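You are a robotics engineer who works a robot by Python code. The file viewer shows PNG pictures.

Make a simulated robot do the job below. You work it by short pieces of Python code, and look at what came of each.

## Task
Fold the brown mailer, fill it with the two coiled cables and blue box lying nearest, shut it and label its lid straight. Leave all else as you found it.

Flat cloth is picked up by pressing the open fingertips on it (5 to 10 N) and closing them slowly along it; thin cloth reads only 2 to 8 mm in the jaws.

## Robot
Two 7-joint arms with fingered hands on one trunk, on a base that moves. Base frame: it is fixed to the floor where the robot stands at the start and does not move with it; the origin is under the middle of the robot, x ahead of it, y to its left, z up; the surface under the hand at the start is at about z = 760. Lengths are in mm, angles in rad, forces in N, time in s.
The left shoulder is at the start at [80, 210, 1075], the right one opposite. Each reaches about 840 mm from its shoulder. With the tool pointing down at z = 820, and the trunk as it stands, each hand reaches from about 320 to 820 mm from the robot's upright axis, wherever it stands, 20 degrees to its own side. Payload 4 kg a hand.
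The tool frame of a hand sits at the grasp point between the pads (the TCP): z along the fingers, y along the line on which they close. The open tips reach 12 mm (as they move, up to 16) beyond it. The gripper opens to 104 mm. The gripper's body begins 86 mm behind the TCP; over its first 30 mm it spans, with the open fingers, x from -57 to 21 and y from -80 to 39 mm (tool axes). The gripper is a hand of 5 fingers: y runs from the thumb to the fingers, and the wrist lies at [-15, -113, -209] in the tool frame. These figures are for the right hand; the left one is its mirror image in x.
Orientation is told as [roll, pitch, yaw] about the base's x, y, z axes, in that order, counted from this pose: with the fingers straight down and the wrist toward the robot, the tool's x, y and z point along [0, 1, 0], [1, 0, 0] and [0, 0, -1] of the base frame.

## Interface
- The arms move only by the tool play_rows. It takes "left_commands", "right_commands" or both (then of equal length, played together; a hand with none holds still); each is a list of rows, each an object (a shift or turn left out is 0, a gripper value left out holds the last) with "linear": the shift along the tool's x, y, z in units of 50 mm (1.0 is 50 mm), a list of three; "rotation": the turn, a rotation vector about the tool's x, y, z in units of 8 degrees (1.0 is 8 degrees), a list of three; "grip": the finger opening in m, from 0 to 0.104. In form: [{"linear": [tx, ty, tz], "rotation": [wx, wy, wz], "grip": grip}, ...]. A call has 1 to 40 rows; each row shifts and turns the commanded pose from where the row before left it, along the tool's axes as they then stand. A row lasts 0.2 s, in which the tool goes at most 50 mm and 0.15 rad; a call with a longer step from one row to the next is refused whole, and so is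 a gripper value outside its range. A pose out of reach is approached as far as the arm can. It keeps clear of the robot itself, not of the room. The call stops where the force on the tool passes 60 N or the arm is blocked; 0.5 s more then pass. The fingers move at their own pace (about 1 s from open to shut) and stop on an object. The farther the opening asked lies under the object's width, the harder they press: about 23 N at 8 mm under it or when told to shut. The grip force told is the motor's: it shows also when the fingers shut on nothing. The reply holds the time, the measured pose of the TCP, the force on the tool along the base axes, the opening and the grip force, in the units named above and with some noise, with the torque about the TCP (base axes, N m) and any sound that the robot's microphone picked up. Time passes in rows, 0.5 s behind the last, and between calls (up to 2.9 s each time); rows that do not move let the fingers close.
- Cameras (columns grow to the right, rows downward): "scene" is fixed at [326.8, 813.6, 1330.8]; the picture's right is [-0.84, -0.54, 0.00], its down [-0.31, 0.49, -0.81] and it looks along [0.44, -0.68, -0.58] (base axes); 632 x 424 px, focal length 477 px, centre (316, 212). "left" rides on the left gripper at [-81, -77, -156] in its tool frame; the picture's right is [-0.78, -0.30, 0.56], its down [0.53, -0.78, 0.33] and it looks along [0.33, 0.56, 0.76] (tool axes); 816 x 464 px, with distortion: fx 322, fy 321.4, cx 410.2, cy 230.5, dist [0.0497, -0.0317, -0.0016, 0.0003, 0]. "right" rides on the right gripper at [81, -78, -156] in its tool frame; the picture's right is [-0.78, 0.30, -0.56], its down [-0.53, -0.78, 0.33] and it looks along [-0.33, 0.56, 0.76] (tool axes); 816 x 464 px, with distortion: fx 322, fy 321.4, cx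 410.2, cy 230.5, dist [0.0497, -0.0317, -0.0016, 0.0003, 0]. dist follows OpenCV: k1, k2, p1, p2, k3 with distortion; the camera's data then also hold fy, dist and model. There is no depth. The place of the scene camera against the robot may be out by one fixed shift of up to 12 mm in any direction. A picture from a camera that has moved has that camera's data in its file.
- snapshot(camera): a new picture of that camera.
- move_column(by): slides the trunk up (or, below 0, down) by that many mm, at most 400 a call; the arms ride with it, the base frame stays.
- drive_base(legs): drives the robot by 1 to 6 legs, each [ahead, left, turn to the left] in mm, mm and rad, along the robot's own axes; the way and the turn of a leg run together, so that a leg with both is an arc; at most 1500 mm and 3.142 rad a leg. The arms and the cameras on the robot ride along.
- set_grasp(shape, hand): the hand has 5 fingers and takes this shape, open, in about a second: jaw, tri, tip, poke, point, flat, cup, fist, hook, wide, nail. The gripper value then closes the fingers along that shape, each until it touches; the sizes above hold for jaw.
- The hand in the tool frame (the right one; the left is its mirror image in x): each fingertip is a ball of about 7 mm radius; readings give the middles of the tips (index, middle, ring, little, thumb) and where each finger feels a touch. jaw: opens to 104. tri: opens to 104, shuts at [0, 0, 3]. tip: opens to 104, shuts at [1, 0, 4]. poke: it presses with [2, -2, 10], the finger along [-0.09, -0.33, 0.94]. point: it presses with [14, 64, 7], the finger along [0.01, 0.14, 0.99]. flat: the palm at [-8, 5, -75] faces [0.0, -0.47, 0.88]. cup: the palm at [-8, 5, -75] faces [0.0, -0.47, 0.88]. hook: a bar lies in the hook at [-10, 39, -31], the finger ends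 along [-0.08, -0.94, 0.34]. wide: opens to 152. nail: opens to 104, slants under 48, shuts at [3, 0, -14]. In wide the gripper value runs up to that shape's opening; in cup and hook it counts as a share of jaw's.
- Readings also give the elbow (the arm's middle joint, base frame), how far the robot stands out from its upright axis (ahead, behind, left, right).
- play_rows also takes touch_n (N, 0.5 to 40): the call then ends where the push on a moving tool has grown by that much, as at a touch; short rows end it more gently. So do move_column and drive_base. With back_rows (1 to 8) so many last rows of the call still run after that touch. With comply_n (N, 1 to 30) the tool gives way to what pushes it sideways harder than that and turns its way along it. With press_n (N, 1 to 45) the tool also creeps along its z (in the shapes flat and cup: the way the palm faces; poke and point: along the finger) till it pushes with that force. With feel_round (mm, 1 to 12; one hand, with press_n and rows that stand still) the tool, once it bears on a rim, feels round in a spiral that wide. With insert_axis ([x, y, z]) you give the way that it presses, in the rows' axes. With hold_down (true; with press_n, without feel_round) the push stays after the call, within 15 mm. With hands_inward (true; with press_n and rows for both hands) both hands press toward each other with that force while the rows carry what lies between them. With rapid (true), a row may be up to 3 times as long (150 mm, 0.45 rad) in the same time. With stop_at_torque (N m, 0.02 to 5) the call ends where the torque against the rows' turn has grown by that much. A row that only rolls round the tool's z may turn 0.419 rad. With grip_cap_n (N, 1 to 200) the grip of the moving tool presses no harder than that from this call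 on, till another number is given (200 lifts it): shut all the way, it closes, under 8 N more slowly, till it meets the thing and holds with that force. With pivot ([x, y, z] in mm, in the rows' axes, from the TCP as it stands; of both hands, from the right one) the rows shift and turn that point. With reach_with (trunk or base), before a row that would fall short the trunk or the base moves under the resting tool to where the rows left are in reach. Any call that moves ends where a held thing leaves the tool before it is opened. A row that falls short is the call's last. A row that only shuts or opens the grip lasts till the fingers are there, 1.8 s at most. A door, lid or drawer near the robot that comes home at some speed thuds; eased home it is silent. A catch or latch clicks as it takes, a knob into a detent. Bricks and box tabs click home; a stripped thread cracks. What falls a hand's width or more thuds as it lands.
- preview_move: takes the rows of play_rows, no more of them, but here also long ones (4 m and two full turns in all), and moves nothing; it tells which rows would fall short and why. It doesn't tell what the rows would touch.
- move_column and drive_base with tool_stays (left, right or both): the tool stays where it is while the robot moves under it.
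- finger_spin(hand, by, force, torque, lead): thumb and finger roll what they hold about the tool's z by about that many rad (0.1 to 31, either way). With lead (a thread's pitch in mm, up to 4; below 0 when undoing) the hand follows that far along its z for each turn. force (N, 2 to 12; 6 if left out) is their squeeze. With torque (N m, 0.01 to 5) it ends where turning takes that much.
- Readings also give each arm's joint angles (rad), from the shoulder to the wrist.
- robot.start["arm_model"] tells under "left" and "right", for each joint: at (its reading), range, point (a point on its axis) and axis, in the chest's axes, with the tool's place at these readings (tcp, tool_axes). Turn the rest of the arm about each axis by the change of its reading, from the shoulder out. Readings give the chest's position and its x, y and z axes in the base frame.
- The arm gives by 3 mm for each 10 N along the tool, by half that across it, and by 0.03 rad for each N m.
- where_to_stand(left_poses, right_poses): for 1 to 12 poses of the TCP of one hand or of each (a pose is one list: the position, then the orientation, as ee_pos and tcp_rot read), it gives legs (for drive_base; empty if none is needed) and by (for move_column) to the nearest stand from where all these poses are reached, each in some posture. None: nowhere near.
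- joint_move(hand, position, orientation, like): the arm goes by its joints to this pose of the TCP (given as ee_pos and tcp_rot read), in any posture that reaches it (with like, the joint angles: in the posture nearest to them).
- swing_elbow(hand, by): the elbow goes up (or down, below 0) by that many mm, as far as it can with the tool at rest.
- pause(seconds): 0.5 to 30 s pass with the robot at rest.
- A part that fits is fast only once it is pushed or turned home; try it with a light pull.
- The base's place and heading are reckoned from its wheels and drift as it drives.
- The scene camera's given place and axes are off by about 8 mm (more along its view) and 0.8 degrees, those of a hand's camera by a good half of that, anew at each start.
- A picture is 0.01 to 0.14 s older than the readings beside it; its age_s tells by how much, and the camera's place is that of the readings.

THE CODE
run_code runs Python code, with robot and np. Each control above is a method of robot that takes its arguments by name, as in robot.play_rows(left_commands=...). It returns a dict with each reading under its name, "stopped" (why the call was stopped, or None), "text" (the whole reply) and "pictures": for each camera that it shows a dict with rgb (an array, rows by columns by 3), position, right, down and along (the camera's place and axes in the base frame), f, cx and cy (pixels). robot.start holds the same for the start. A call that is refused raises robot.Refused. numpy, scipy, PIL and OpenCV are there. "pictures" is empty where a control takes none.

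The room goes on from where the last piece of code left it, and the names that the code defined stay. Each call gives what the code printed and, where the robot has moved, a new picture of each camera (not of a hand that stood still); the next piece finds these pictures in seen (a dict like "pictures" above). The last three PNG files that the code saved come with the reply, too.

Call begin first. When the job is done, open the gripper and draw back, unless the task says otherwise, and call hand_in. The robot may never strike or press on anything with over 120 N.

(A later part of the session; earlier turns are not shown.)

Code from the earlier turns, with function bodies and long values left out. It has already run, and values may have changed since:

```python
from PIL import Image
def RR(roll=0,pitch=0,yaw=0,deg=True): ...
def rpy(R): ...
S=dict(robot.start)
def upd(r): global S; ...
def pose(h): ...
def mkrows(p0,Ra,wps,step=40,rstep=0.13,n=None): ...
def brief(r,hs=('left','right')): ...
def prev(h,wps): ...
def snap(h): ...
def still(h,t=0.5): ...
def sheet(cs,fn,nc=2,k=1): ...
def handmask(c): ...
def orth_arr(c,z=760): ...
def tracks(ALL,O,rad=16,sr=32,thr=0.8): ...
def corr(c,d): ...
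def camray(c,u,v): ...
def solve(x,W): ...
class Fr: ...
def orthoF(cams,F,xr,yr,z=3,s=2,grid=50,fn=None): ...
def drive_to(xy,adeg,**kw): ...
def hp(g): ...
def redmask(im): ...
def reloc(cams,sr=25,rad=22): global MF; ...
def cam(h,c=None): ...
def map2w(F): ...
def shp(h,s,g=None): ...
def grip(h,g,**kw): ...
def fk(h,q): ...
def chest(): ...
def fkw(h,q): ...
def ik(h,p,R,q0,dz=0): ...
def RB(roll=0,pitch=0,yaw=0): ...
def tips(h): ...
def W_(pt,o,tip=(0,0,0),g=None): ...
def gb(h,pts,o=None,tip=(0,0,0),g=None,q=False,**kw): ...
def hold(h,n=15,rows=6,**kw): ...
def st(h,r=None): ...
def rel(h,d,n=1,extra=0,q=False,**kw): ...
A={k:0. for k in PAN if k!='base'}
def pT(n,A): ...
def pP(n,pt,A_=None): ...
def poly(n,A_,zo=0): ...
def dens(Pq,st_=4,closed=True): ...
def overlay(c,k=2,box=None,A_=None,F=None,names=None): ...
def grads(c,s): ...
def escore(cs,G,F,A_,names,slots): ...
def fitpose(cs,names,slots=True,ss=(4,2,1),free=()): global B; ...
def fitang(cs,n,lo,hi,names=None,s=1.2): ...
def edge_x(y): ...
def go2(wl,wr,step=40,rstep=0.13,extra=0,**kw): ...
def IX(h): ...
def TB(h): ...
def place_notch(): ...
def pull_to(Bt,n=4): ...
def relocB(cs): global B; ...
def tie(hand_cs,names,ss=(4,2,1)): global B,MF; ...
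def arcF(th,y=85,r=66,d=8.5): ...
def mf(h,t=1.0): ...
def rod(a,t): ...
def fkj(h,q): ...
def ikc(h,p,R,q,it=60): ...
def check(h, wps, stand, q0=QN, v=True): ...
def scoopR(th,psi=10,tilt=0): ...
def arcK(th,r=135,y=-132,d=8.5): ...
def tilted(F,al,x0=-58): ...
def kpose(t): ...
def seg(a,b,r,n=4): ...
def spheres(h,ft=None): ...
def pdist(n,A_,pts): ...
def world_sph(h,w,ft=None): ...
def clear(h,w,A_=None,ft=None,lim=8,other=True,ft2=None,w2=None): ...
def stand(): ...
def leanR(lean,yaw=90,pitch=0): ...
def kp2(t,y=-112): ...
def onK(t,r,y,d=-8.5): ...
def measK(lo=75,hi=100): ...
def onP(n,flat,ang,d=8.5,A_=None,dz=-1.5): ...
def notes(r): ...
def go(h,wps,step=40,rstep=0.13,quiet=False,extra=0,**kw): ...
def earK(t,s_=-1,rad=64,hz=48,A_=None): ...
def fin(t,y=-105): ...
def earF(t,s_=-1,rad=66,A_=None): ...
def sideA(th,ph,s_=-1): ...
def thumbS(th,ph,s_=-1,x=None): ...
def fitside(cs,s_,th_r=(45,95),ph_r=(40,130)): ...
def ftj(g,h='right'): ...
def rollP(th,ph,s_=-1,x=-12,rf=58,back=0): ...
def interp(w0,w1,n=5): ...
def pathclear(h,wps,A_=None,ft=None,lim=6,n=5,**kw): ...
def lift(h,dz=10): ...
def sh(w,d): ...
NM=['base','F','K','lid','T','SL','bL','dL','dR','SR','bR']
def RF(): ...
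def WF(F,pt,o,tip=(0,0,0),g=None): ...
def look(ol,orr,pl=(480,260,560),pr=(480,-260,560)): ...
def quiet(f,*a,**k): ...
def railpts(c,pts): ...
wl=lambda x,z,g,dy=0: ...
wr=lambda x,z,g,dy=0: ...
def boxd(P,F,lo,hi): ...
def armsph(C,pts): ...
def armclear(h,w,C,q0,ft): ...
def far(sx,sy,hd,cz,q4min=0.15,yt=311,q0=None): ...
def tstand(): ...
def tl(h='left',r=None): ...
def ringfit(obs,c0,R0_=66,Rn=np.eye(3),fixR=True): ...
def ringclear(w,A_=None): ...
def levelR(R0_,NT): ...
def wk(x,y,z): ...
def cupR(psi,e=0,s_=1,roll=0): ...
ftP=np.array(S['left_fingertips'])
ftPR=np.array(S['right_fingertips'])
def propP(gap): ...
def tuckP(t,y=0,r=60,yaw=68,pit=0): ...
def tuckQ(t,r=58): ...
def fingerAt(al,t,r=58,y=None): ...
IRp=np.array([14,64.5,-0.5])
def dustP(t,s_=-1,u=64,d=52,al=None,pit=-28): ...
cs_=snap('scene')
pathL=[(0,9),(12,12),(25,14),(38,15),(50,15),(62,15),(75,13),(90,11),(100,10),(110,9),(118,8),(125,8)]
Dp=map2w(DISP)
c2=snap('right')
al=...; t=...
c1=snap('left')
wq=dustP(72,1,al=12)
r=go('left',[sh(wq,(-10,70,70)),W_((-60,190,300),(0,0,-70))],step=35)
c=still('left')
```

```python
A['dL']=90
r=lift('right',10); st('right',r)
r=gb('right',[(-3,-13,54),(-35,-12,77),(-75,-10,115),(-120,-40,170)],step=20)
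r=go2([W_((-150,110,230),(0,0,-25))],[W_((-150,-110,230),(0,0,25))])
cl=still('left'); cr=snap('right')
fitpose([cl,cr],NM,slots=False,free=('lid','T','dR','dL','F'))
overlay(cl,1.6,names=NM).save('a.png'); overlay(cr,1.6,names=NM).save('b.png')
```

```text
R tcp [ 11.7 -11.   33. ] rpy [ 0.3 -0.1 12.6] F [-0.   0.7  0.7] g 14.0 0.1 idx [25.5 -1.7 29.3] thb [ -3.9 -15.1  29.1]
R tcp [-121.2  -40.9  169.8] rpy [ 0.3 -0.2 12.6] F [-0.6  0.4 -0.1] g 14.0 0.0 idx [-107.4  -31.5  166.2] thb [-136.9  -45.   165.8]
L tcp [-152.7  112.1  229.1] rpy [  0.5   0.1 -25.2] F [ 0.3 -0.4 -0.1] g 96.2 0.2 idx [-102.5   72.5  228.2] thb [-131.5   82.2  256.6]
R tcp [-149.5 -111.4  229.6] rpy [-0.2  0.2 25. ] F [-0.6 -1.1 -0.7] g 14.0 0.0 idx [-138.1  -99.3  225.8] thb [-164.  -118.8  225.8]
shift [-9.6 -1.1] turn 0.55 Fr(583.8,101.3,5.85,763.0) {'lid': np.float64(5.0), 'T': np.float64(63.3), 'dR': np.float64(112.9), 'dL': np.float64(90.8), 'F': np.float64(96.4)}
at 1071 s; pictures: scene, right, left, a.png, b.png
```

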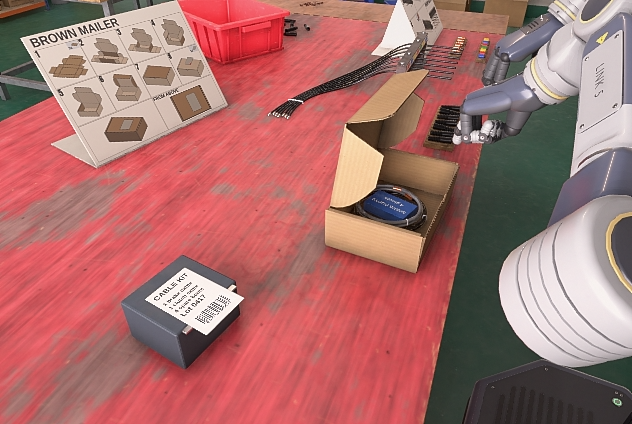

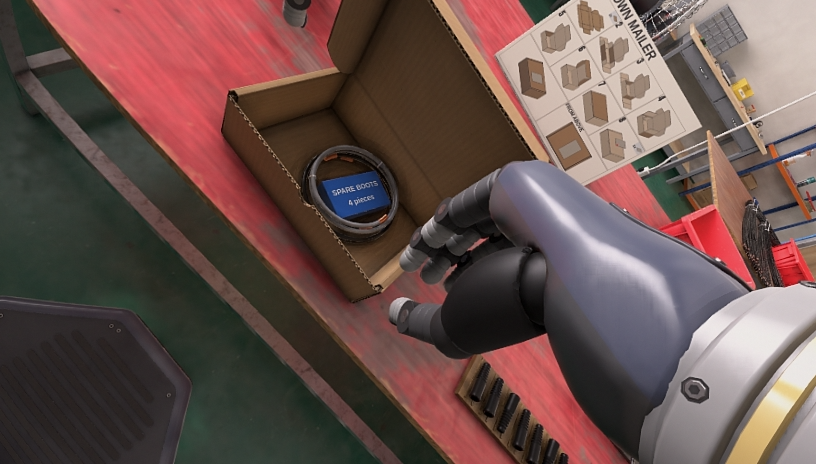

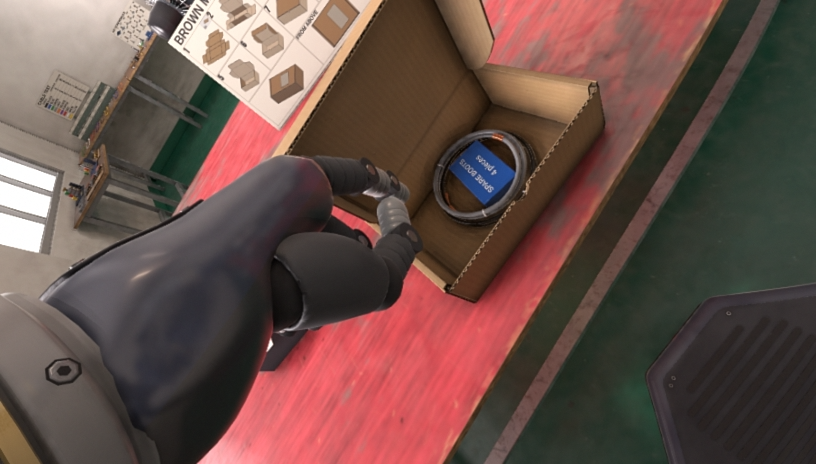

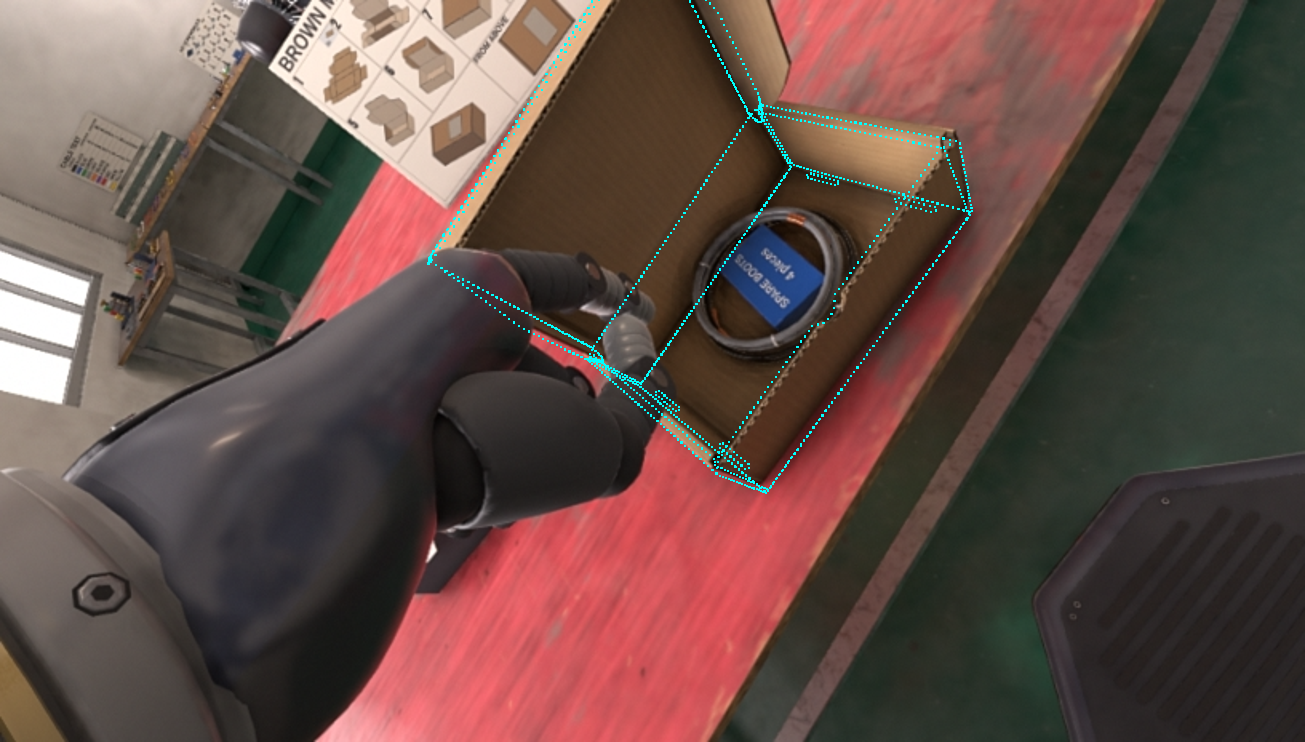

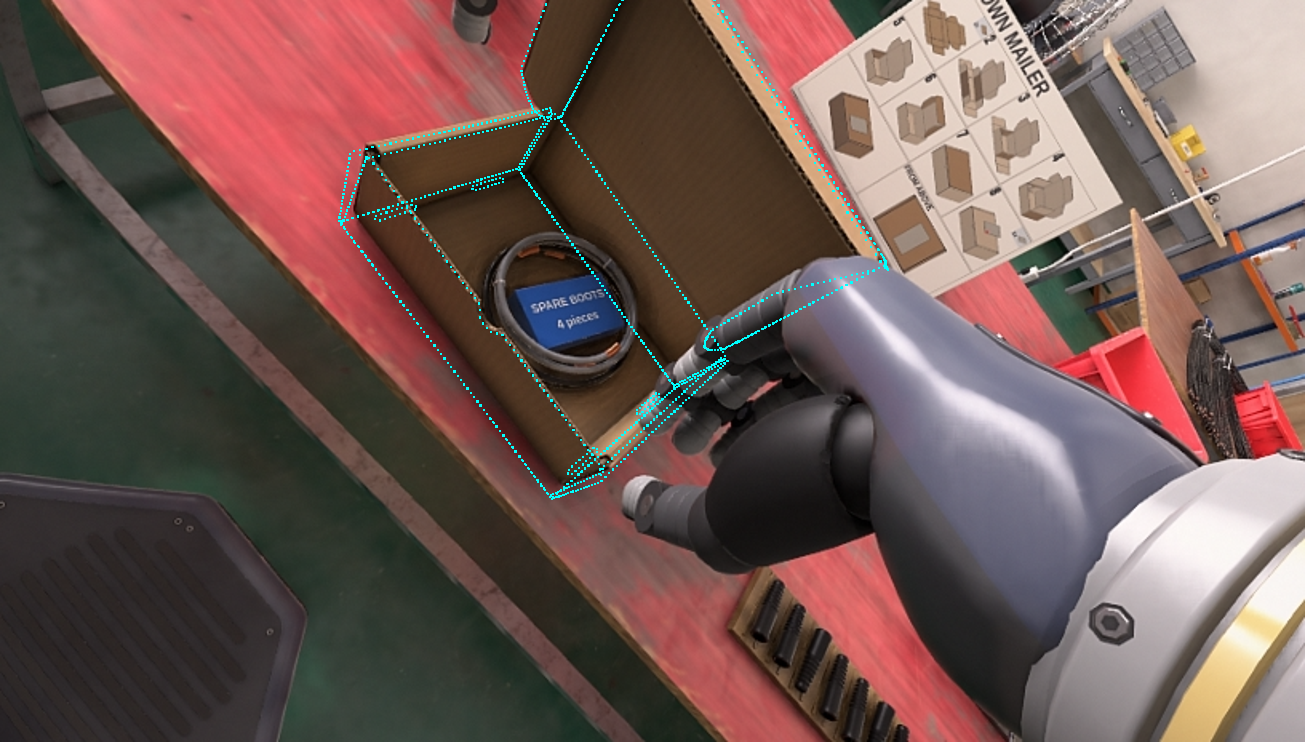

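```python
B=Fr(593.2,103.2,5.6,763.0); A.update(dR=90,dL=90,lid=9,T=66,F=88)
s2=snap('scene')
d=np.abs(s2['rgb'].astype(int)-cs_['rgb'].astype(int)).max(-1)
sheet([Image.fromarray(cs_['rgb']).crop((300,60,480,290)).resize((720,920),Image.BICUBIC),Image.fromarray(s2['rgb']).crop((300,60,480,290)).resize((720,920),Image.BICUBIC)],'a.png')
IRl=IRp*[-1,1,1]
for yaw in (-80,-90,-100):
  for pit in (0,-15):
    w=W_((96,35,62),(0,pit,yaw),IRl); print(yaw,pit,clear('left',w,None,ftP,lim=20,other=False))
def closeP(al,t,r,pit,y=5,yaw=20):
    return W_(fingerAt(al,t,r,y),(0,pit,yaw),IRp)
plan=[(9,58,55,0),(12,72,55,-3),(22,86,54,-10),(35,90,53,-18),(48,92,52,-26),(58,96,50,-32),(63,103,49,-36),(67,105,48,-38),(71,104,48,-38)]
wb=W_((96,35,62),(0,-8,-92),IRl)
for al,t,r_,pit in plan:
    w=closeP(al,t,r_,pit); A2={**A,'lid':al,'T':t}
    print(al,t,'finger',fingerAt(al,t,r_,5).round(1),'tip',pP('T',[398,0,0],A2).round(1),clear('right',w,A2,ftPR,lim=8,ft2=ftP,w2=wb))
```

```text
-80 0 {'idx-K': 2, 'idxT-K': 1, 'thb-K': 2, 'thbT-K': 0, 'idx-lid': 2, 'idxT-lid': 12, 'mid-lid': 17, 'midT-lid': 19, 'thb-lid': -11, 'thbT-lid': -6, 'palm-lid': 3, 'thb-eKL': 16, 'thb-SL': 16, 'thb-bL': 11, 'thb-IL': 11, 'midT-dL': 20, 'thb-dL': -6, 'palm-dL': 6}
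-80 -15 {'idx-K': 1, 'idxT-K': 1, 'mid-K': 13, 'midT-K': 18, 'thb-K': -8, 'thbT-K': -8, 'idx-lid': 1, 'idxT-lid': 13, 'mid-lid': 13, 'midT-lid': 14, 'thb-lid': -6, 'thbT-lid': -7, 'palm-lid': -3, 'mid-eKL': 20, 'thb-eKL': -1, 'mid-SL': 19, 'midT-SL': 19, 'thb-SL': -4, 'thb-bL': -4, 'thb-IL': -4, 'mid-dL': 14, 'midT-dL': 14, 'thb-dL': -4, 'palm-dL': -2}
-90 0 {'idx-K': 2, 'idxT-K': 2, 'thb-K': 5, 'thbT-K': 2, 'idx-lid': 2, 'idxT-lid': 13, 'thb-lid': 1, 'thbT-lid': -1, 'palm-lid': 10, 'thb-eKL': 17, 'thb-SL': 17, 'thb-bL': 15, 'thb-IL': 15, 'thb-dL': 5, 'palm-dL': 19}
-90 -15 {'idx-K': 2, 'idxT-K': 2, 'thb-K': -1, 'thbT-K': -2, 'idx-lid': 2, 'idxT-lid': 13, 'thb-lid': 0, 'thbT-lid': -2, 'palm-lid': 8, 'thb-eKL': 6, 'thb-SL': 5, 'thb-bL': 7, 'thb-IL': 6, 'thb-dL': 2, 'palm-dL': 11}
-100 0 {'idx-K': 1, 'idxT-K': 2, 'thb-K': 11, 'thbT-K': 7, 'idx-lid': 1, 'idxT-lid': 13, 'thb-lid': 10, 'thbT-lid': 5, 'palm-lid': 16, 'thb-dL': 16}
-100 -15 {'idx-K': 2, 'idxT-K': 2, 'thb-K': 9, 'thbT-K': 5, 'idx-lid': 2, 'idxT-lid': 13, 'thb-lid': 9, 'thbT-lid': 5, 'palm-lid': 18, 'thb-eKL': 16, 'thb-SL': 18, 'thb-bL': 19, 'thb-IL': 19, 'thb-dL': 14}
9 58 finger [ 14.    5.  270.4] tip [ -4.1   0.  270.5] {'idxT-T': -1}
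12 72 finger [ -1.1   5.  253.9] tip [-18.    0.  248.8] {'idxT-T': -1}
22 86 finger [-28.8   5.  223. ] tip [-42.4   0.  211.3] {'idxT-T': -2}
35 90 finger [-55.9   5.  190.7] tip [-65.9   0.  175. ] {'idxT-T': -1}
48 92 finger [-75.6   5.  155.4] tip [-81.5   0.  137. ] {'idx-T': 7, 'idxT-T': -1}
58 96 finger [-82.6   5.  125.9] tip [-84.4   0.  104.8] {'idx-T': 7, 'idxT-T': -1}
63 103 finger [-80.3   5.  109.2] tip [-77.6   0.   87.3] {'idx-T': 6, 'idxT-T': -1}
67 105 finger [-80.3   5.   98. ] tip [-75.2   0.   75.5] {'idx-T': 5, 'idxT-T': -1}
71 104 finger [-82.    5.   86.6] tip [-75.7   0.   64.4] {'idxT-F': 3, 'idx-T': 5, 'idxT-T': -1}
at 1071 s; pictures: a.png
```

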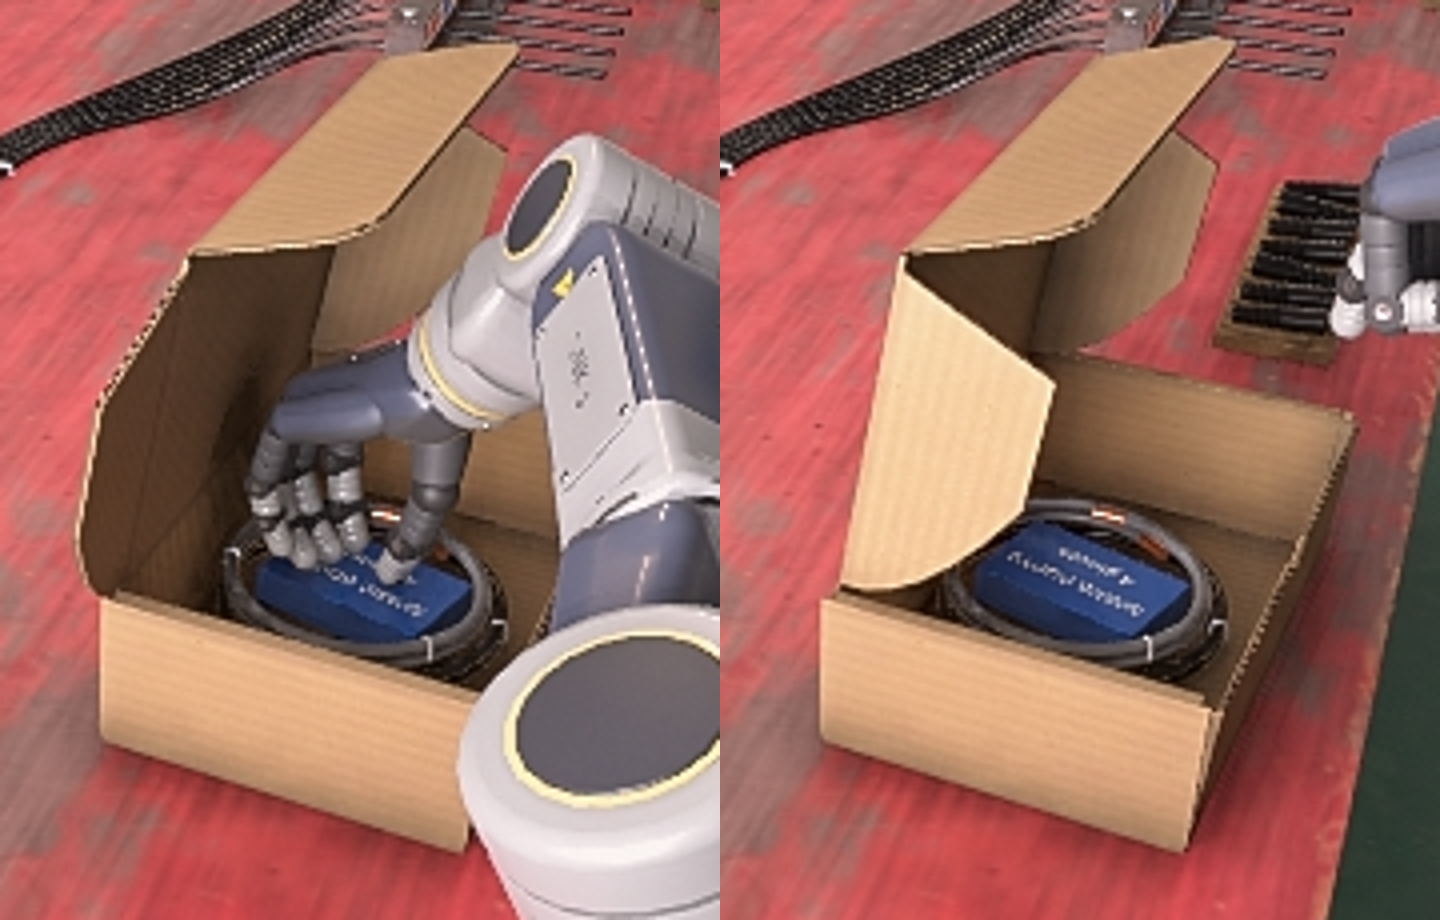

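```python
for roll,pit,yaw in [(-15,0,-85),(-20,0,-80),(-20,0,-90),(-25,0,-75)]:
    w=W_((95,30,60),(roll,pit,yaw),IRl); print(roll,pit,yaw,clear('left',w,None,ftP,lim=14,other=False))
wb=W_((99,30,60),(-20,0,-85),IRl)
apb=[W_((-40,230,230),(0,0,-60),IRl),W_((120,200,170),(-15,0,-85),IRl),W_((125,60,110),(-20,0,-85),IRl),sh(wb,(10,0,10)),wb]
pathclear('left',apb,ft=ftP,lim=20)
for w in apb:
    nm,Ph,rh=world_sph('left',w,ftP); dd=boxd(B.w(Ph),Dp,(-98,-62,0),(72,62,82))-rh; print('disp',round(dd.min()))
prev('left',apb)
check('left',apb,stand(),np.array(S['left_joint angles']))
prev('right',[sh(closeP(*plan[0]),(-60,0,30))]+[closeP(*p) for p in plan])
check('right',[closeP(*p) for p in plan],stand(),np.array(S['right_joint angles']));
```

```text
-15 0 -85 {'idx-K': 4, 'idxT-K': 1, 'thb-K': 4, 'thbT-K': 3, 'idx-lid': 6, 'idxT-lid': 14, 'thb-lid': 2, 'thbT-lid': 2, 'thb-dL': 9}
-20 0 -80 {'idx-K': 4, 'idxT-K': 0, 'thb-K': 2, 'thbT-K': 3, 'idx-lid': 8, 'idxT-lid': 14, 'thb-lid': -2, 'thbT-lid': 2, 'thb-dL': 7}
-20 0 -90 {'idx-K': 4, 'idxT-K': 1, 'thb-K': 10, 'thbT-K': 8, 'idx-lid': 7, 'idxT-lid': 14, 'thb-lid': 9, 'thbT-lid': 7}
-25 0 -75 {'idx-K': 5, 'idxT-K': 0, 'thb-K': -1, 'thbT-K': 2, 'idx-lid': 9, 'idxT-lid': 13, 'thb-lid': -6, 'thbT-lid': 1, 'thb-bL': 13, 'thb-IL': 13, 'thb-dL': 3}
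0 {}
1 {}
2 {}
3 {'idxT-K': 14, 'idxT-lid': 17, 'idx-K': 18, 'idx-lid': 18, 'thb-lid': 20, 'thbT-lid': 20}
4 {'idx-K': 8, 'idxT-K': 5, 'thbT-K': 9, 'idx-lid': 11, 'idxT-lid': 15, 'thb-lid': 8, 'thbT-lid': 8, 'thb-K': 10, 'thb-dL': 14}
disp 219
disp 124
disp 163
disp 155
disp 147
left hand would fall short: row 12 (row 12: joint 4 at its end (1 is at the shoulder); short by 19.0 mm and 0.052 rad; another posture of the arm reaches the last pose; with reach_with the robot looks for a place from which the rows are in reach)
left fingertips at the last pose, as now bent (base frame): [[689.0, 143.0, 822.0], [717.0, 220.0, 867.0], [732.0, 226.0, 867.0], [745.0, 228.0, 867.0], [689.0, 176.0, 848.0]]
  err 0 margin 0.48 [ 1.33  1.43 -1.13  1.66  1.9  -1.53 -0.69] elbow [-359.  488.  307.]
  err 152 margin 0.00 [ 0.09  1.7  -1.07  0.03  1.58 -1.92 -1.85] elbow [-114.  242.  386.]
  err 136 margin 0.00 [-0.07  1.61 -0.82  0.03  1.46 -1.74 -1.61] elbow [-109.  191.  354.]
  err 77 margin 0.00 [-0.04  1.48 -0.7   0.03  1.37 -1.66 -1.51] elbow [-112.  199.  314.]
  err 24 margin 0.00 [ 0.02  1.4  -0.65  0.03  1.32 -1.67 -1.45] elbow [-117.  214.  290.]
every row is in reach
right fingertips at the last pose, as now bent (base frame): [[482.0, 79.0, 816.0], [490.0, 64.0, 816.0], [494.0, 48.0, 819.0], [497.0, 32.0, 831.0], [463.0, 63.0, 797.0]]
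  err 0 margin 0.43 [ 0.46  1.73 -1.21  1.87  1.27 -1.56  1.05] elbow [-149. -372.  397.]
  err 0 margin 0.47 [ 0.49  1.7  -1.25  1.99  1.18 -1.53  1.14] elbow [-152. -380.  387.]
  err 0 margin 0.36 [ 0.51  1.62 -1.39  2.21  0.92 -1.5   1.35] elbow [-155. -387.  366.]
  err 0 margin 0.19 [ 0.49  1.46 -1.65  2.37  0.48 -1.56  1.54] elbow [-153. -381.  325.]
  err 0 margin 0.17 [ 0.72  0.8  -1.95  2.4  -0.27 -1.54  1.17] elbow [-252. -382.  152.]
  err 0 margin 0.25 [ 0.86  0.81 -2.29  2.31 -0.6  -1.41  1.38] elbow [-270. -404.  157.]
  err 0 margin 0.16 [ 0.86  0.84 -2.41  2.22 -0.75 -1.38  1.55] elbow [-264. -409.  166.]
  err 0 margin 0.10 [ 0.86  0.84 -2.47  2.17 -0.83 -1.37  1.63] elbow [-263. -408.  167.]
  err 0 margin 0.07 [ 0.85  0.84 -2.49  2.13 -0.86 -1.37  1.67] elbow [-262. -407.  166.]
at 1071 s; pictures: scene
```

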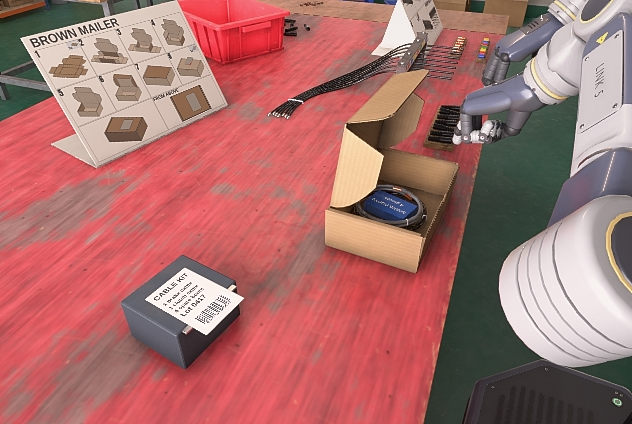

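```python
sd=stand(); C=Fr(*B.w([sd[0],sd[1],0])[:2],B.a+sd[2],sd[3])
qL=np.array([0.56,1.3,-0.85,0.8,1.8,-1.7,-1.5])
for y_ in (30,60):
 for roll,pit,yaw in [(0,0,-95),(0,0,-100),(-5,0,-95),(-10,0,-90),(-8,10,-90),(0,-15,-100),(0,10,-95),(-8,-10,-95),(10,0,-105)]:
    w=W_((93.5,y_,60),(roll,pit,yaw),IRl); cc=clear('left',w,None,ftP,lim=14,other=False); cc={k:v for k,v in cc.items() if not k.startswith('idxT')}
    q,e,m,pts=ikc('left',C.l(w[0]),C.R.T@w[1],qL,it=150)
    print(y_,roll,pit,yaw,min(cc.values()),min(cc,key=cc.get),'err %.0f m %.2f'%(e,m),q.round(2))
qR=np.array(S['right_joint angles'])
for roll,pit,yaw in [(0,-25,50),(-10,-20,55),(-20,-15,60),(-15,-25,45),(-25,-10,65),(0,-30,40)]:
    w=W_(fingerAt(69,104,48,5),(roll,pit,yaw),IRp); cc=clear('right',w,{'lid':69,'T':104},ftPR,lim=25,other=False); cc={k:v for k,v in cc.items() if not k.startswith('idxT')}
    q,e,m,pts=ikc('right',C.l(w[0]),C.R.T@w[1],qR,it=150)
    print(roll,pit,yaw,cc,'err %.0f m %.2f'%(e,m),q.round(2))
```

```text
30 0 0 -95 -1 idx-K err 0 m 0.54 [ 0.31  1.26 -1.13  0.66  1.68 -1.47 -1.42]
30 0 0 -100 -2 idx-K err 0 m 0.48 [ 0.24  1.29 -1.1   0.52  1.68 -1.53 -1.55]
30 -5 0 -95 0 idx-K err 0 m 0.45 [ 0.22  1.29 -1.09  0.48  1.68 -1.55 -1.45]
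30 -10 0 -90 1 idx-K err 0 m 0.41 [ 0.22  1.29 -1.08  0.45  1.68 -1.57 -1.36]
30 -8 10 -90 1 idx-K err 0 m 0.47 [ 0.21  1.35 -1.22  0.56  1.65 -1.54 -1.22]
30 0 -15 -100 -1 idx-K err 0 m 0.21 [ 0.17  1.24 -0.78  0.25  1.63 -1.62 -1.8 ]
30 0 10 -95 -2 idx-K err 0 m 0.54 [ 0.28  1.33 -1.24  0.71  1.62 -1.46 -1.29]
30 -8 -10 -95 1 idx-K err 0 m 0.14 [ 0.12  1.29 -0.79  0.17  1.57 -1.64 -1.66]
30 10 0 -105 -6 idx-K err 0 m 0.57 [ 0.33  1.24 -1.12  0.71  1.67 -1.44 -1.64]
60 0 0 -95 -1 idx-K err 0 m 0.51 [ 0.36  1.27 -1.15  0.65  1.7  -1.49 -1.47]
60 0 0 -100 -2 idx-K err 0 m 0.45 [ 0.29  1.3  -1.12  0.51  1.7  -1.56 -1.6 ]
60 -5 0 -95 0 idx-K err 0 m 0.43 [ 0.27  1.3  -1.11  0.47  1.7  -1.58 -1.5 ]
60 -10 0 -90 1 idx-K err 0 m 0.40 [ 0.26  1.3  -1.1   0.43  1.7  -1.6  -1.41]
60 -8 10 -90 1 idx-K err 0 m 0.45 [ 0.27  1.35 -1.24  0.57  1.67 -1.55 -1.26]
60 0 -15 -100 -1 idx-K err 0 m 0.15 [ 0.2   1.26 -0.76  0.18  1.6  -1.66 -1.86]
60 0 10 -95 -2 idx-K err 0 m 0.53 [ 0.34  1.34 -1.26  0.72  1.65 -1.48 -1.34]
60 -8 -10 -95 1 idx-K err 0 m 0.07 [ 0.15  1.31 -0.76  0.11  1.53 -1.68 -1.73]
60 10 0 -105 -6 idx-K err 0 m 0.54 [ 0.38  1.25 -1.14  0.7   1.7  -1.46 -1.69]
0 -25 50 {'idx-F': 18, 'mid-F': 20, 'ring-F': 15, 'lit-F': 16, 'thbT-F': 22, 'idx-lid': 17, 'mid-lid': 20, 'ring-lid': 10, 'lit-lid': 3, 'palm-lid': 9, 'idx-T': 2, 'mid-T': 12, 'ring-T': 1, 'lit-T': -5, 'litT-T': 23, 'thbT-T': 25, 'palm-T': 9} err 0 m 0.38 [ 1.23  1.07 -2.11  2.19  0.33 -0.47  0.61]
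-10 -20 55 {'idx-F': 17, 'thbT-F': 24, 'idx-lid': 19, 'mid-lid': 21, 'ring-lid': 10, 'lit-lid': 2, 'palm-lid': 21, 'idx-T': 3, 'mid-T': 14, 'ring-T': 3, 'lit-T': -3, 'litT-T': 25, 'palm-T': 21} err 0 m 0.32 [ 1.17  1.03 -2.02  2.24  0.34 -0.7   0.45]
-20 -15 60 {'idx-F': 16, 'idx-lid': 22, 'mid-lid': 20, 'ring-lid': 9, 'lit-lid': 1, 'idx-T': 4, 'mid-T': 17, 'ring-T': 6, 'lit-T': 0} err 0 m 0.29 [ 1.09  0.97 -1.95  2.28  0.3  -0.91  0.31]
-15 -25 45 {'idx-F': 17, 'idx-lid': 24, 'lit-lid': 23, 'idx-T': 4, 'ring-T': 19, 'lit-T': 17} err 0 m 0.27 [ 1.02  1.01 -2.26  2.29 -0.33 -1.    1.05]
-25 -10 65 {'idx-F': 16, 'idx-lid': 23, 'mid-lid': 18, 'ring-lid': 5, 'lit-lid': 0, 'idx-T': 4, 'mid-T': 16, 'ring-T': 5, 'lit-T': 0} err 0 m 0.29 [ 1.02  0.92 -1.84  2.28  0.38 -1.04  0.11]
0 -30 40 {'idx-F': 18, 'ring-F': 19, 'lit-F': 17, 'thbT-F': 23, 'idx-lid': 21, 'lit-lid': 22, 'idx-T': 3, 'mid-T': 21, 'ring-T': 13, 'lit-T': 10} err 0 m 0.24 [ 1.17  1.07 -2.32  2.23 -0.43 -0.66  1.34]
at 1071 s; pictures: none, as the robot has not moved
```

```python
oL=(-8,5,-94); oR=(-15,-25,45)
wb=W_((101,30,60),oL,IRl)
apb=[W_((-40,200,200),(0,0,-60),IRl),W_((70,185,140),(0,0,-85),IRl),W_((118,150,110),(0,0,-92),IRl),W_((118,60,85),(-5,3,-94),IRl),sh(wb,(6,0,5)),wb]
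pathclear('left',apb,ft=ftP,lim=16)
r=prev('left',apb)
if 'every row' in r['text']:
    r=go('left',apb[:3],step=35); st('left',r); r=go('left',apb[3:],step=15); st('left',r); print(np.round(S['left_joint angles'],2))
shp('right','point')
cl=still('left'); overlay(cl,1.6,names=NM).save('a.png')
```

```text
0 {}
1 {}
2 {}
3 {}
4 {'idxT-K': 13, 'idx-K': 14, 'idx-lid': 15}
5 {'idx-K': 8, 'idxT-K': 7, 'idx-lid': 9, 'thbT-lid': 10, 'thbT-K': 12, 'thb-lid': 13, 'thb-K': 16}
every row is in reach
left fingertips at the last pose, as now bent (base frame): [[691.0, 143.0, 822.0], [721.0, 209.0, 881.0], [737.0, 212.0, 885.0], [749.0, 213.0, 887.0], [691.0, 173.0, 852.0]]
L tcp [133.9 213.  110.8] rpy [ -0.3  -0.2 -91.9] F [ 0.7 -0.1  0.3] g 96.2 0.0 idx [117.3 151.3 110.4] thb [115.2 181.9 138.7]
L tcp [120.3  92.   59.6] rpy [ -8.1   5.3 -94.1] F [-0.2 -0.5  0.9] g 96.2 0.0 idx [101.4  31.   55.2] thb [104.1  58.6  86.5]
[ 0.14  1.37 -1.16  0.37  1.68 -1.58 -1.41]
right point None [[13.8, 66.4, -1.9], [-9.6, -6.7, -54.7], [-24.7, -11.6, -56.7], [-37.7, -11.2, -61.7], [19.7, 32.9, -26.8]] 0.0
at 1079 s; pictures: scene, right, left, a.png
```

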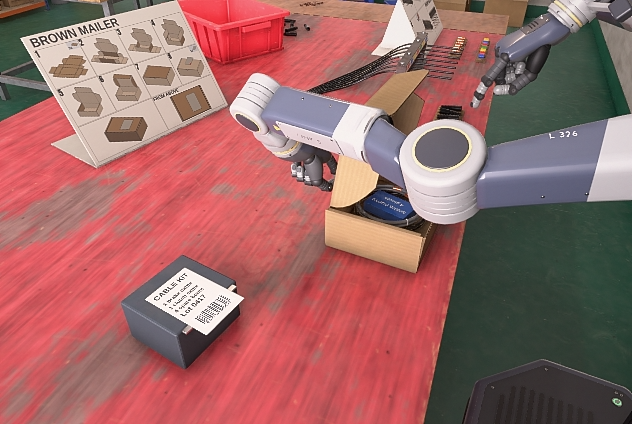

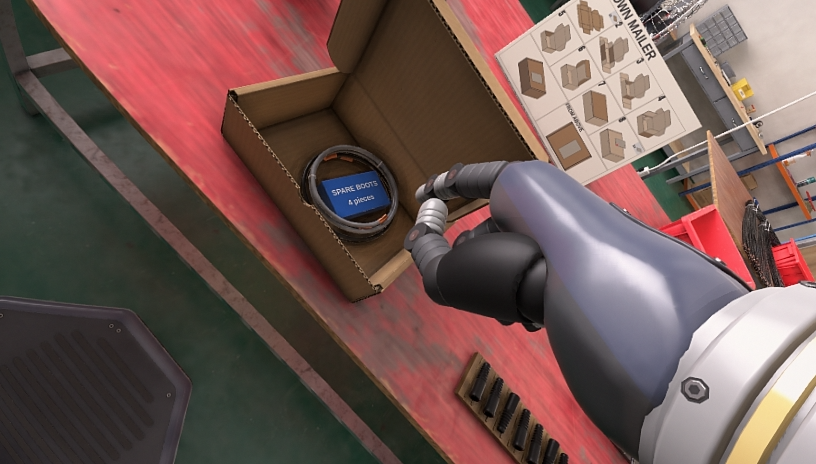

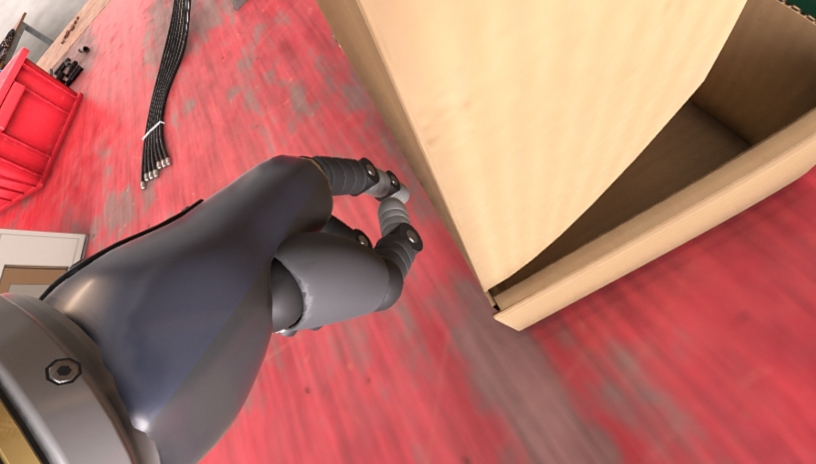

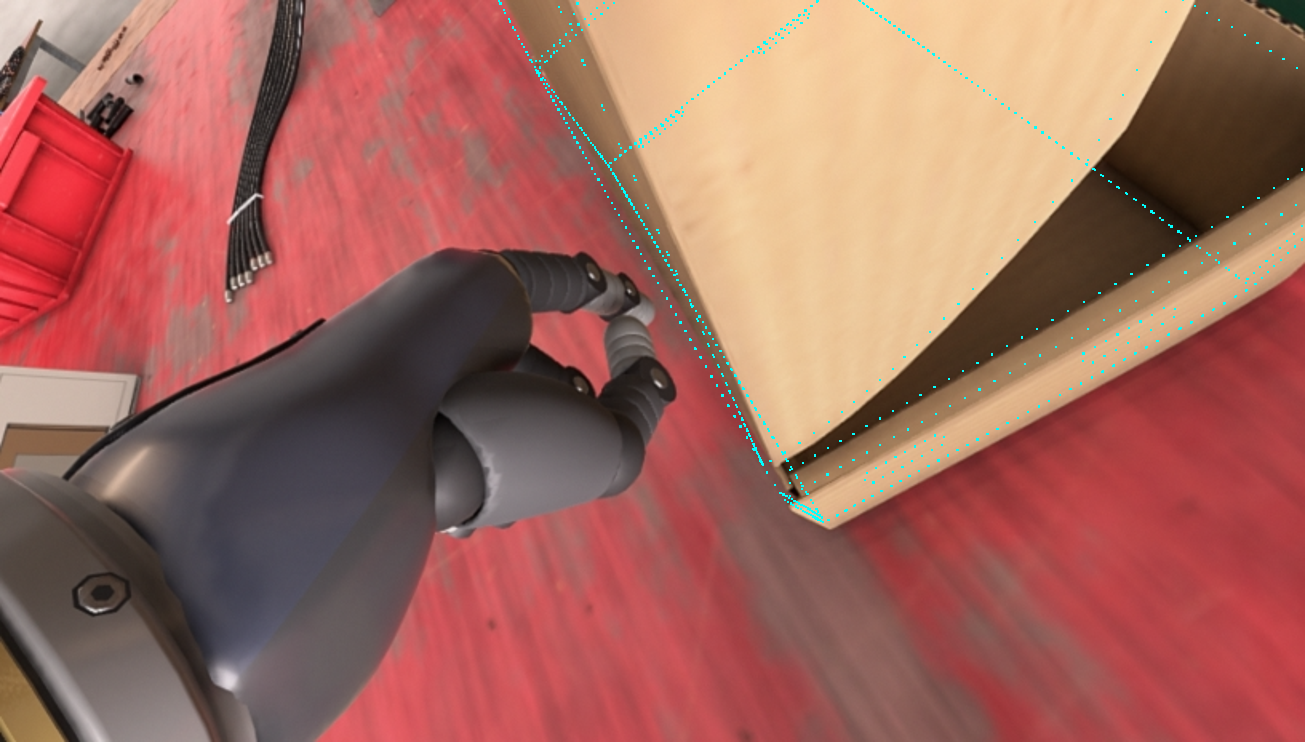

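```python
for i,x_ in enumerate(np.arange(99,85,-1.5)):
    r=go('left',[W_((x_,30,62),oL,IRl)],quiet=True)
    print(x_,tips('left')[0].round(1),r.get('left_touch'),(B.R.T@np.array(S['left_force'])).round(1))
    if r.get('left_touch'): break
print(r['text'])
```

```text
99.0 [98.2 34.  63.8] None [0.1 0.2 0.4]
97.5 [97.7 32.  59.1] None [-0.1 -0.8  1. ]
96.0 [95.8 32.2 61.8] None [ 0.4 -1.  -0.2]
94.5 [92.6 32.1 59.4] None [ 0.3 -0.4 -0.7]
93.0 [94.2 33.2 63.2] None [0.7 0.  0.6]
91.5 [92.6 30.6 60.1] [[-20.1, 62.4, 0.8], None, None, None, None] [ 0.9 -0.2 -0.4]
clock: 1083.2
left_ee_pos: [692.4, 205.8, 827.3]
left_tcp_rot: [-0.143, 0.088, -1.539]
left_force: [0.9, -0.1, -0.4]
left_ft_torque: [0.01, 0.0, 0.03]
left_grip_width: 96.2
left_grip_force: 0.0
left_shape: point
left_fingertips: [[-12.1, 62.9, 0.4], [10.2, -6.6, -57.0], [24.3, -9.4, -63.5], [36.4, -10.0, -66.8], [-17.8, 31.9, -27.7]]
left_touch: [[-20.1, 62.4, 0.8], -, -, -, -]
left_joint angles: [0.209, 1.344, -1.152, 0.51, 1.67, -1.581, -1.333]
left_elbow: [439.4, 364.7, 1035.7]
right_ee_pos: [453.9, -19.2, 992.6]
right_tcp_rot: [-0.004, 0.003, 0.529]
right_force: [0.2, 0.5, 0.5]
right_ft_torque: [-0.05, 0.04, -0.02]
right_grip_width: 0.0
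right_grip_force: 0.0
right_shape: point
right_fingertips: [[13.7, 62.6, 0.1], [-9.9, -6.7, -57.7], [-24.8, -9.8, -62.5], [-37.4, -9.3, -66.6], [17.8, 30.4, -27.0]]
right_joint angles: [0.82, 1.616, -1.042, 2.361, 1.398, -1.623, 1.077]
right_elbow: [420.9, -369.9, 1111.3]
left joints allow a turn about the tool's z of: [0.175, -3.316]
trunk travel left (down, up): [-486.0, 354.0]
robot x, y, heading: [103.4, 41.2, 0.103]
stands out: [696.0, 270.0, 358.0, 512.0]
chest position: [110.1, 42.9, 1109.6]
chest axes: [[0.9949, 0.1008, -0.003], [-0.1008, 0.9949, 0.0003], [0.003, 0.0, 1.0]]
at 1083 s; pictures: scene, left
```

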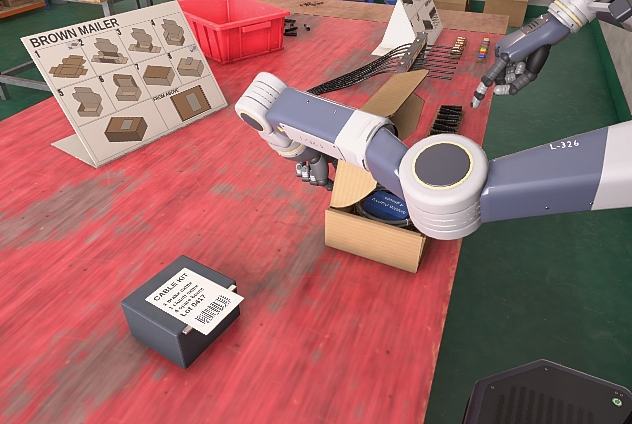

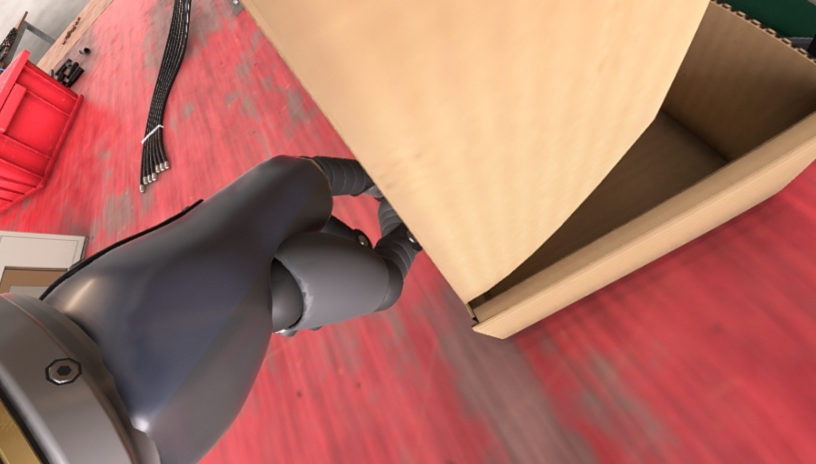

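```python
def cP(al,t,r,y=10): return W_(fingerAt(al,t,r,y),oR,IRp)
plan=[(9,58,58),(12,72,58),(17,80,57),(22,86,56),(28,88,55),(35,90,54),(42,91,53),(48,92,52),(54,94,51),(58,97,50),(62,102,49),(65,105,48),(68,105,48),(71,104,48)]
for al,t,r_ in plan:
    A2={'lid':al,'T':t}
    cc=clear('left',pose('left'),A2,ftP,lim=22,other=False); cc={k:v for k,v in cc.items() if k.split('-')[0] not in('idx','idxT','thb','thbT')}
    print(al,t,cc,clear('right',cP(al,t,r_),A2,ftPR,lim=6,ft2=ftP))
w0=cP(*plan[0]); ap=[sh(w0,(-90,-60,20)),sh(w0,(-20,0,25)),w0]
pathclear('right',ap,ft=ftPR,lim=12,ft2=ftP)
r=prev('right',ap+[cP(*p) for p in plan])
```

```text
9 58 {'palm-lid': 19, 'cam-lid': 19, 'cam-dL': 19} {'idxT-T': -1}
12 72 {'cam-lid': 18, 'cam-dL': 19} {'idxT-T': -1}
17 80 {'cam-lid': 21, 'cam-dL': 21} {'idxT-T': -1}
22 86 {} {'idxT-T': -1}
28 88 {} {'idxT-T': -1}
35 90 {} {'idxT-T': -1}
42 91 {} {'idxT-T': -1}
48 92 {} {'idxT-T': -1}
54 94 {} {'idxT-T': -1}
58 97 {} {'idxT-T': -1}
62 102 {} {'idx-T': 5, 'idxT-T': -1}
65 105 {} {'idx-T': 5, 'idxT-T': -1}
68 105 {} {'idx-T': 4, 'idxT-T': -1}
71 104 {} {'idxT-F': 2, 'idx-T': 4, 'idxT-T': -1}
0 {}
1 {}
2 {'idxT-T': 7}
every row is in reach
right fingertips at the last pose, as now bent (base frame): [[511.0, 104.0, 849.0], [460.0, 29.0, 876.0], [467.0, 16.0, 882.0], [473.0, 7.0, 889.0], [478.0, 80.0, 858.0]]
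at 1083 s; pictures: scene
```

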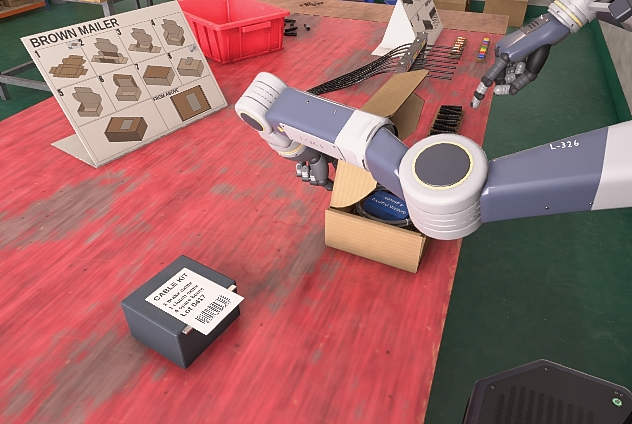

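```python
r=go('right',ap[:2],step=30); r=go('right',[w0],step=10); st('right',r); print(np.round(S['right_joint angles'],2))
cr=still('right'); fitang([cr],'lid',0,25,['lid','T','dL']); fitang([cr],'T',50,85)
overlay(cr,1.6,names=NM).save('a.png'); st('left')
```

```text
R tcp [-21.1 -42.6 247.2] rpy [-15.  -24.9  45.2] F [-0.5  0.1 -0.6] g 0.0 0.0 idx [ 10.6   8.  270.3] thb [-25.2 -12.5 279.5]
[ 0.67  1.22 -1.18  2.2   0.69 -1.3   0.51]
lid 8.0 score 105.4 med 52.6
T 65.5 score 50.4 med 31.1
L tcp [108.8  92.3  64.5] rpy [ -8.2   5.  -93.8] F [0.7 0.2 0.2] g 96.2 0.0 idx [90.9 31.9 61.2] thb [92.9 58.9 91.5]
at 1088 s; pictures: scene, right, a.png
```

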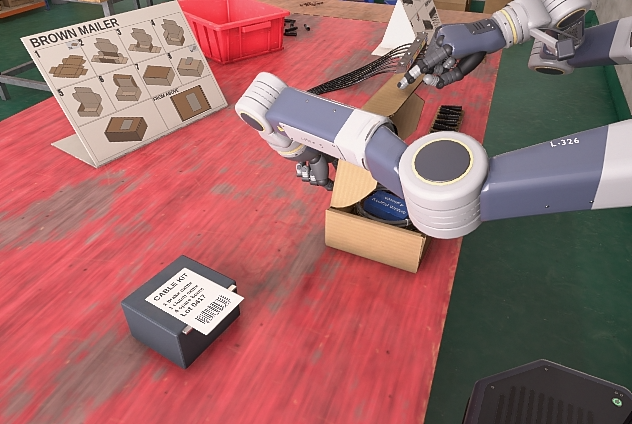

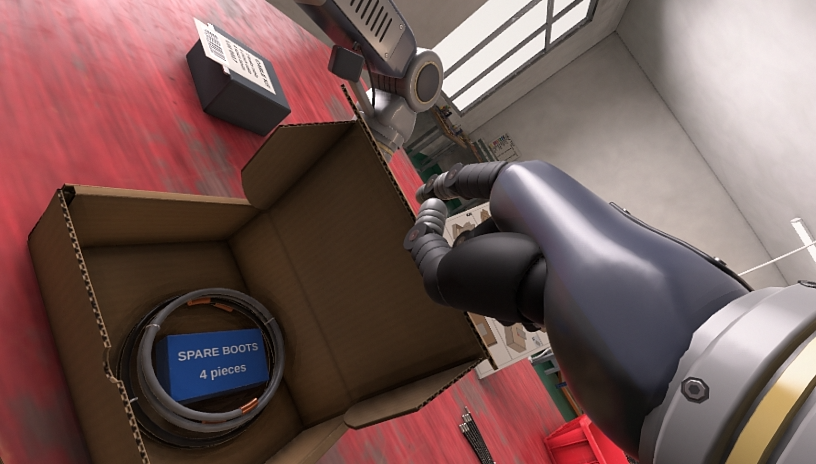

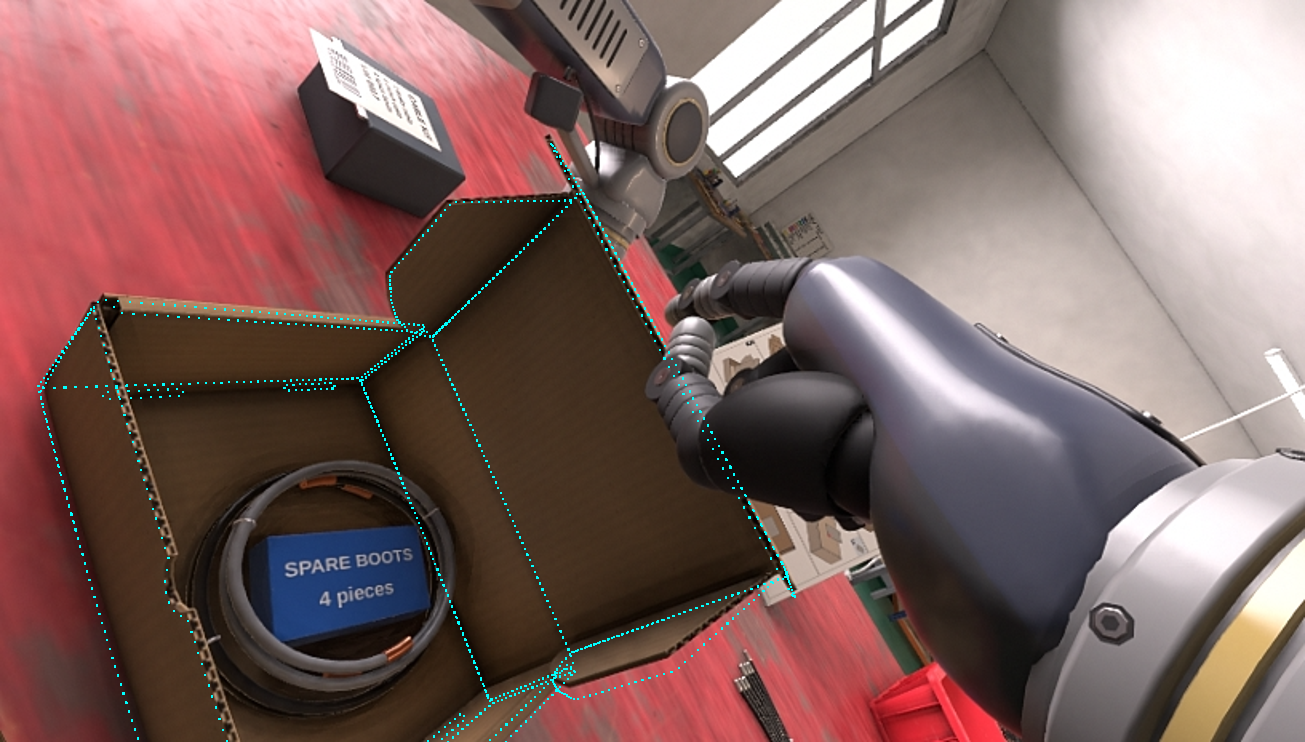

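```python
def stepclose(ps,fn='a.png'):
    for al,t,r_ in ps:
        r=go('right',[cP(al,t,r_)],step=4,quiet=True); print(al,t,end=' '); st('right',r); print('     L',(B.R.T@np.array(S['left_force'])).round(1),r.get('left_touch'))
        if r['stopped'] or np.linalg.norm(S['right_force'])>12: break
    cr=still('right'); cl=snap('left'); A.update(lid=al,T=t)
    fitang([cr],'lid',al-10,al+10,['lid','dL']); fitang([cr],'T',t-15,t+15)
    overlay(cr,1.6,names=NM).save('a.png'); overlay(cl,1.6,names=NM).save('b.png'); return cr,cl
A['dR']=97
cr,cl=stepclose(plan[1:5])
```

```text
12 72 R tcp [-38.3 -40.4 230.7] rpy [-15.2 -25.2  44.9] F [-0.2  0.1  1.3] g 0.0 0.0 idx [ -6.4  10.1 254. ] thb [-42.4 -10.2 263. ]
  > right_touch: [[16.7, 59.8, 3.8], -, -, -, -]
     L [ 1.2 -0.2 -0.9] [[-19.7, 63.1, 0.6], None, None, None, None]
17 80 R tcp [-49.5 -43.2 213.2] rpy [-15.1 -25.2  45. ] F [-0.2  0.5  1.7] g 96.2 0.1 idx [-18.3   7.1 236.5] thb [-53.7 -13.1 245.6]
  > right_touch: [[15.4, 60.0, 5.4], -, -, -, -]
     L [-0.5  0.2  0.4] [[-19.3, 63.1, 0.9], None, None, None, None]
22 86 R tcp [-64.6 -43.3 198.6] rpy [-14.8 -25.2  44.8] F [-0.8 -1.   2.5] g 0.1 0.1 idx [-33.2   6.9 221.9] thb [-68.6 -13.3 231. ]
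  > right_touch: [[13.6, 60.8, 4.2], -, -, -, -]
     L [ 0.4 -0.6 -0.2] [[-19.1, 64.7, 0.9], None, None, None, None]
28 88 R tcp [-75.7 -40.6 183.7] rpy [-15.  -24.9  45.5] F [-0.2 -1.6  2.3] g 0.1 0.0 idx [-44.8  10.  206.7] thb [-80.  -10.5 216. ]
  > right_touch: [[13.8, 62.1, 6.3], -, -, -, -]
     L [ 0.3 -0.3  0.3] [[-20.0, 63.3, 0.7], None, None, None, None]
lid 27.0 score 38.7 med 25.8
T 91.0 score 38.0 med 14.2
at 1095 s; pictures: scene, right, a.png, b.png
```

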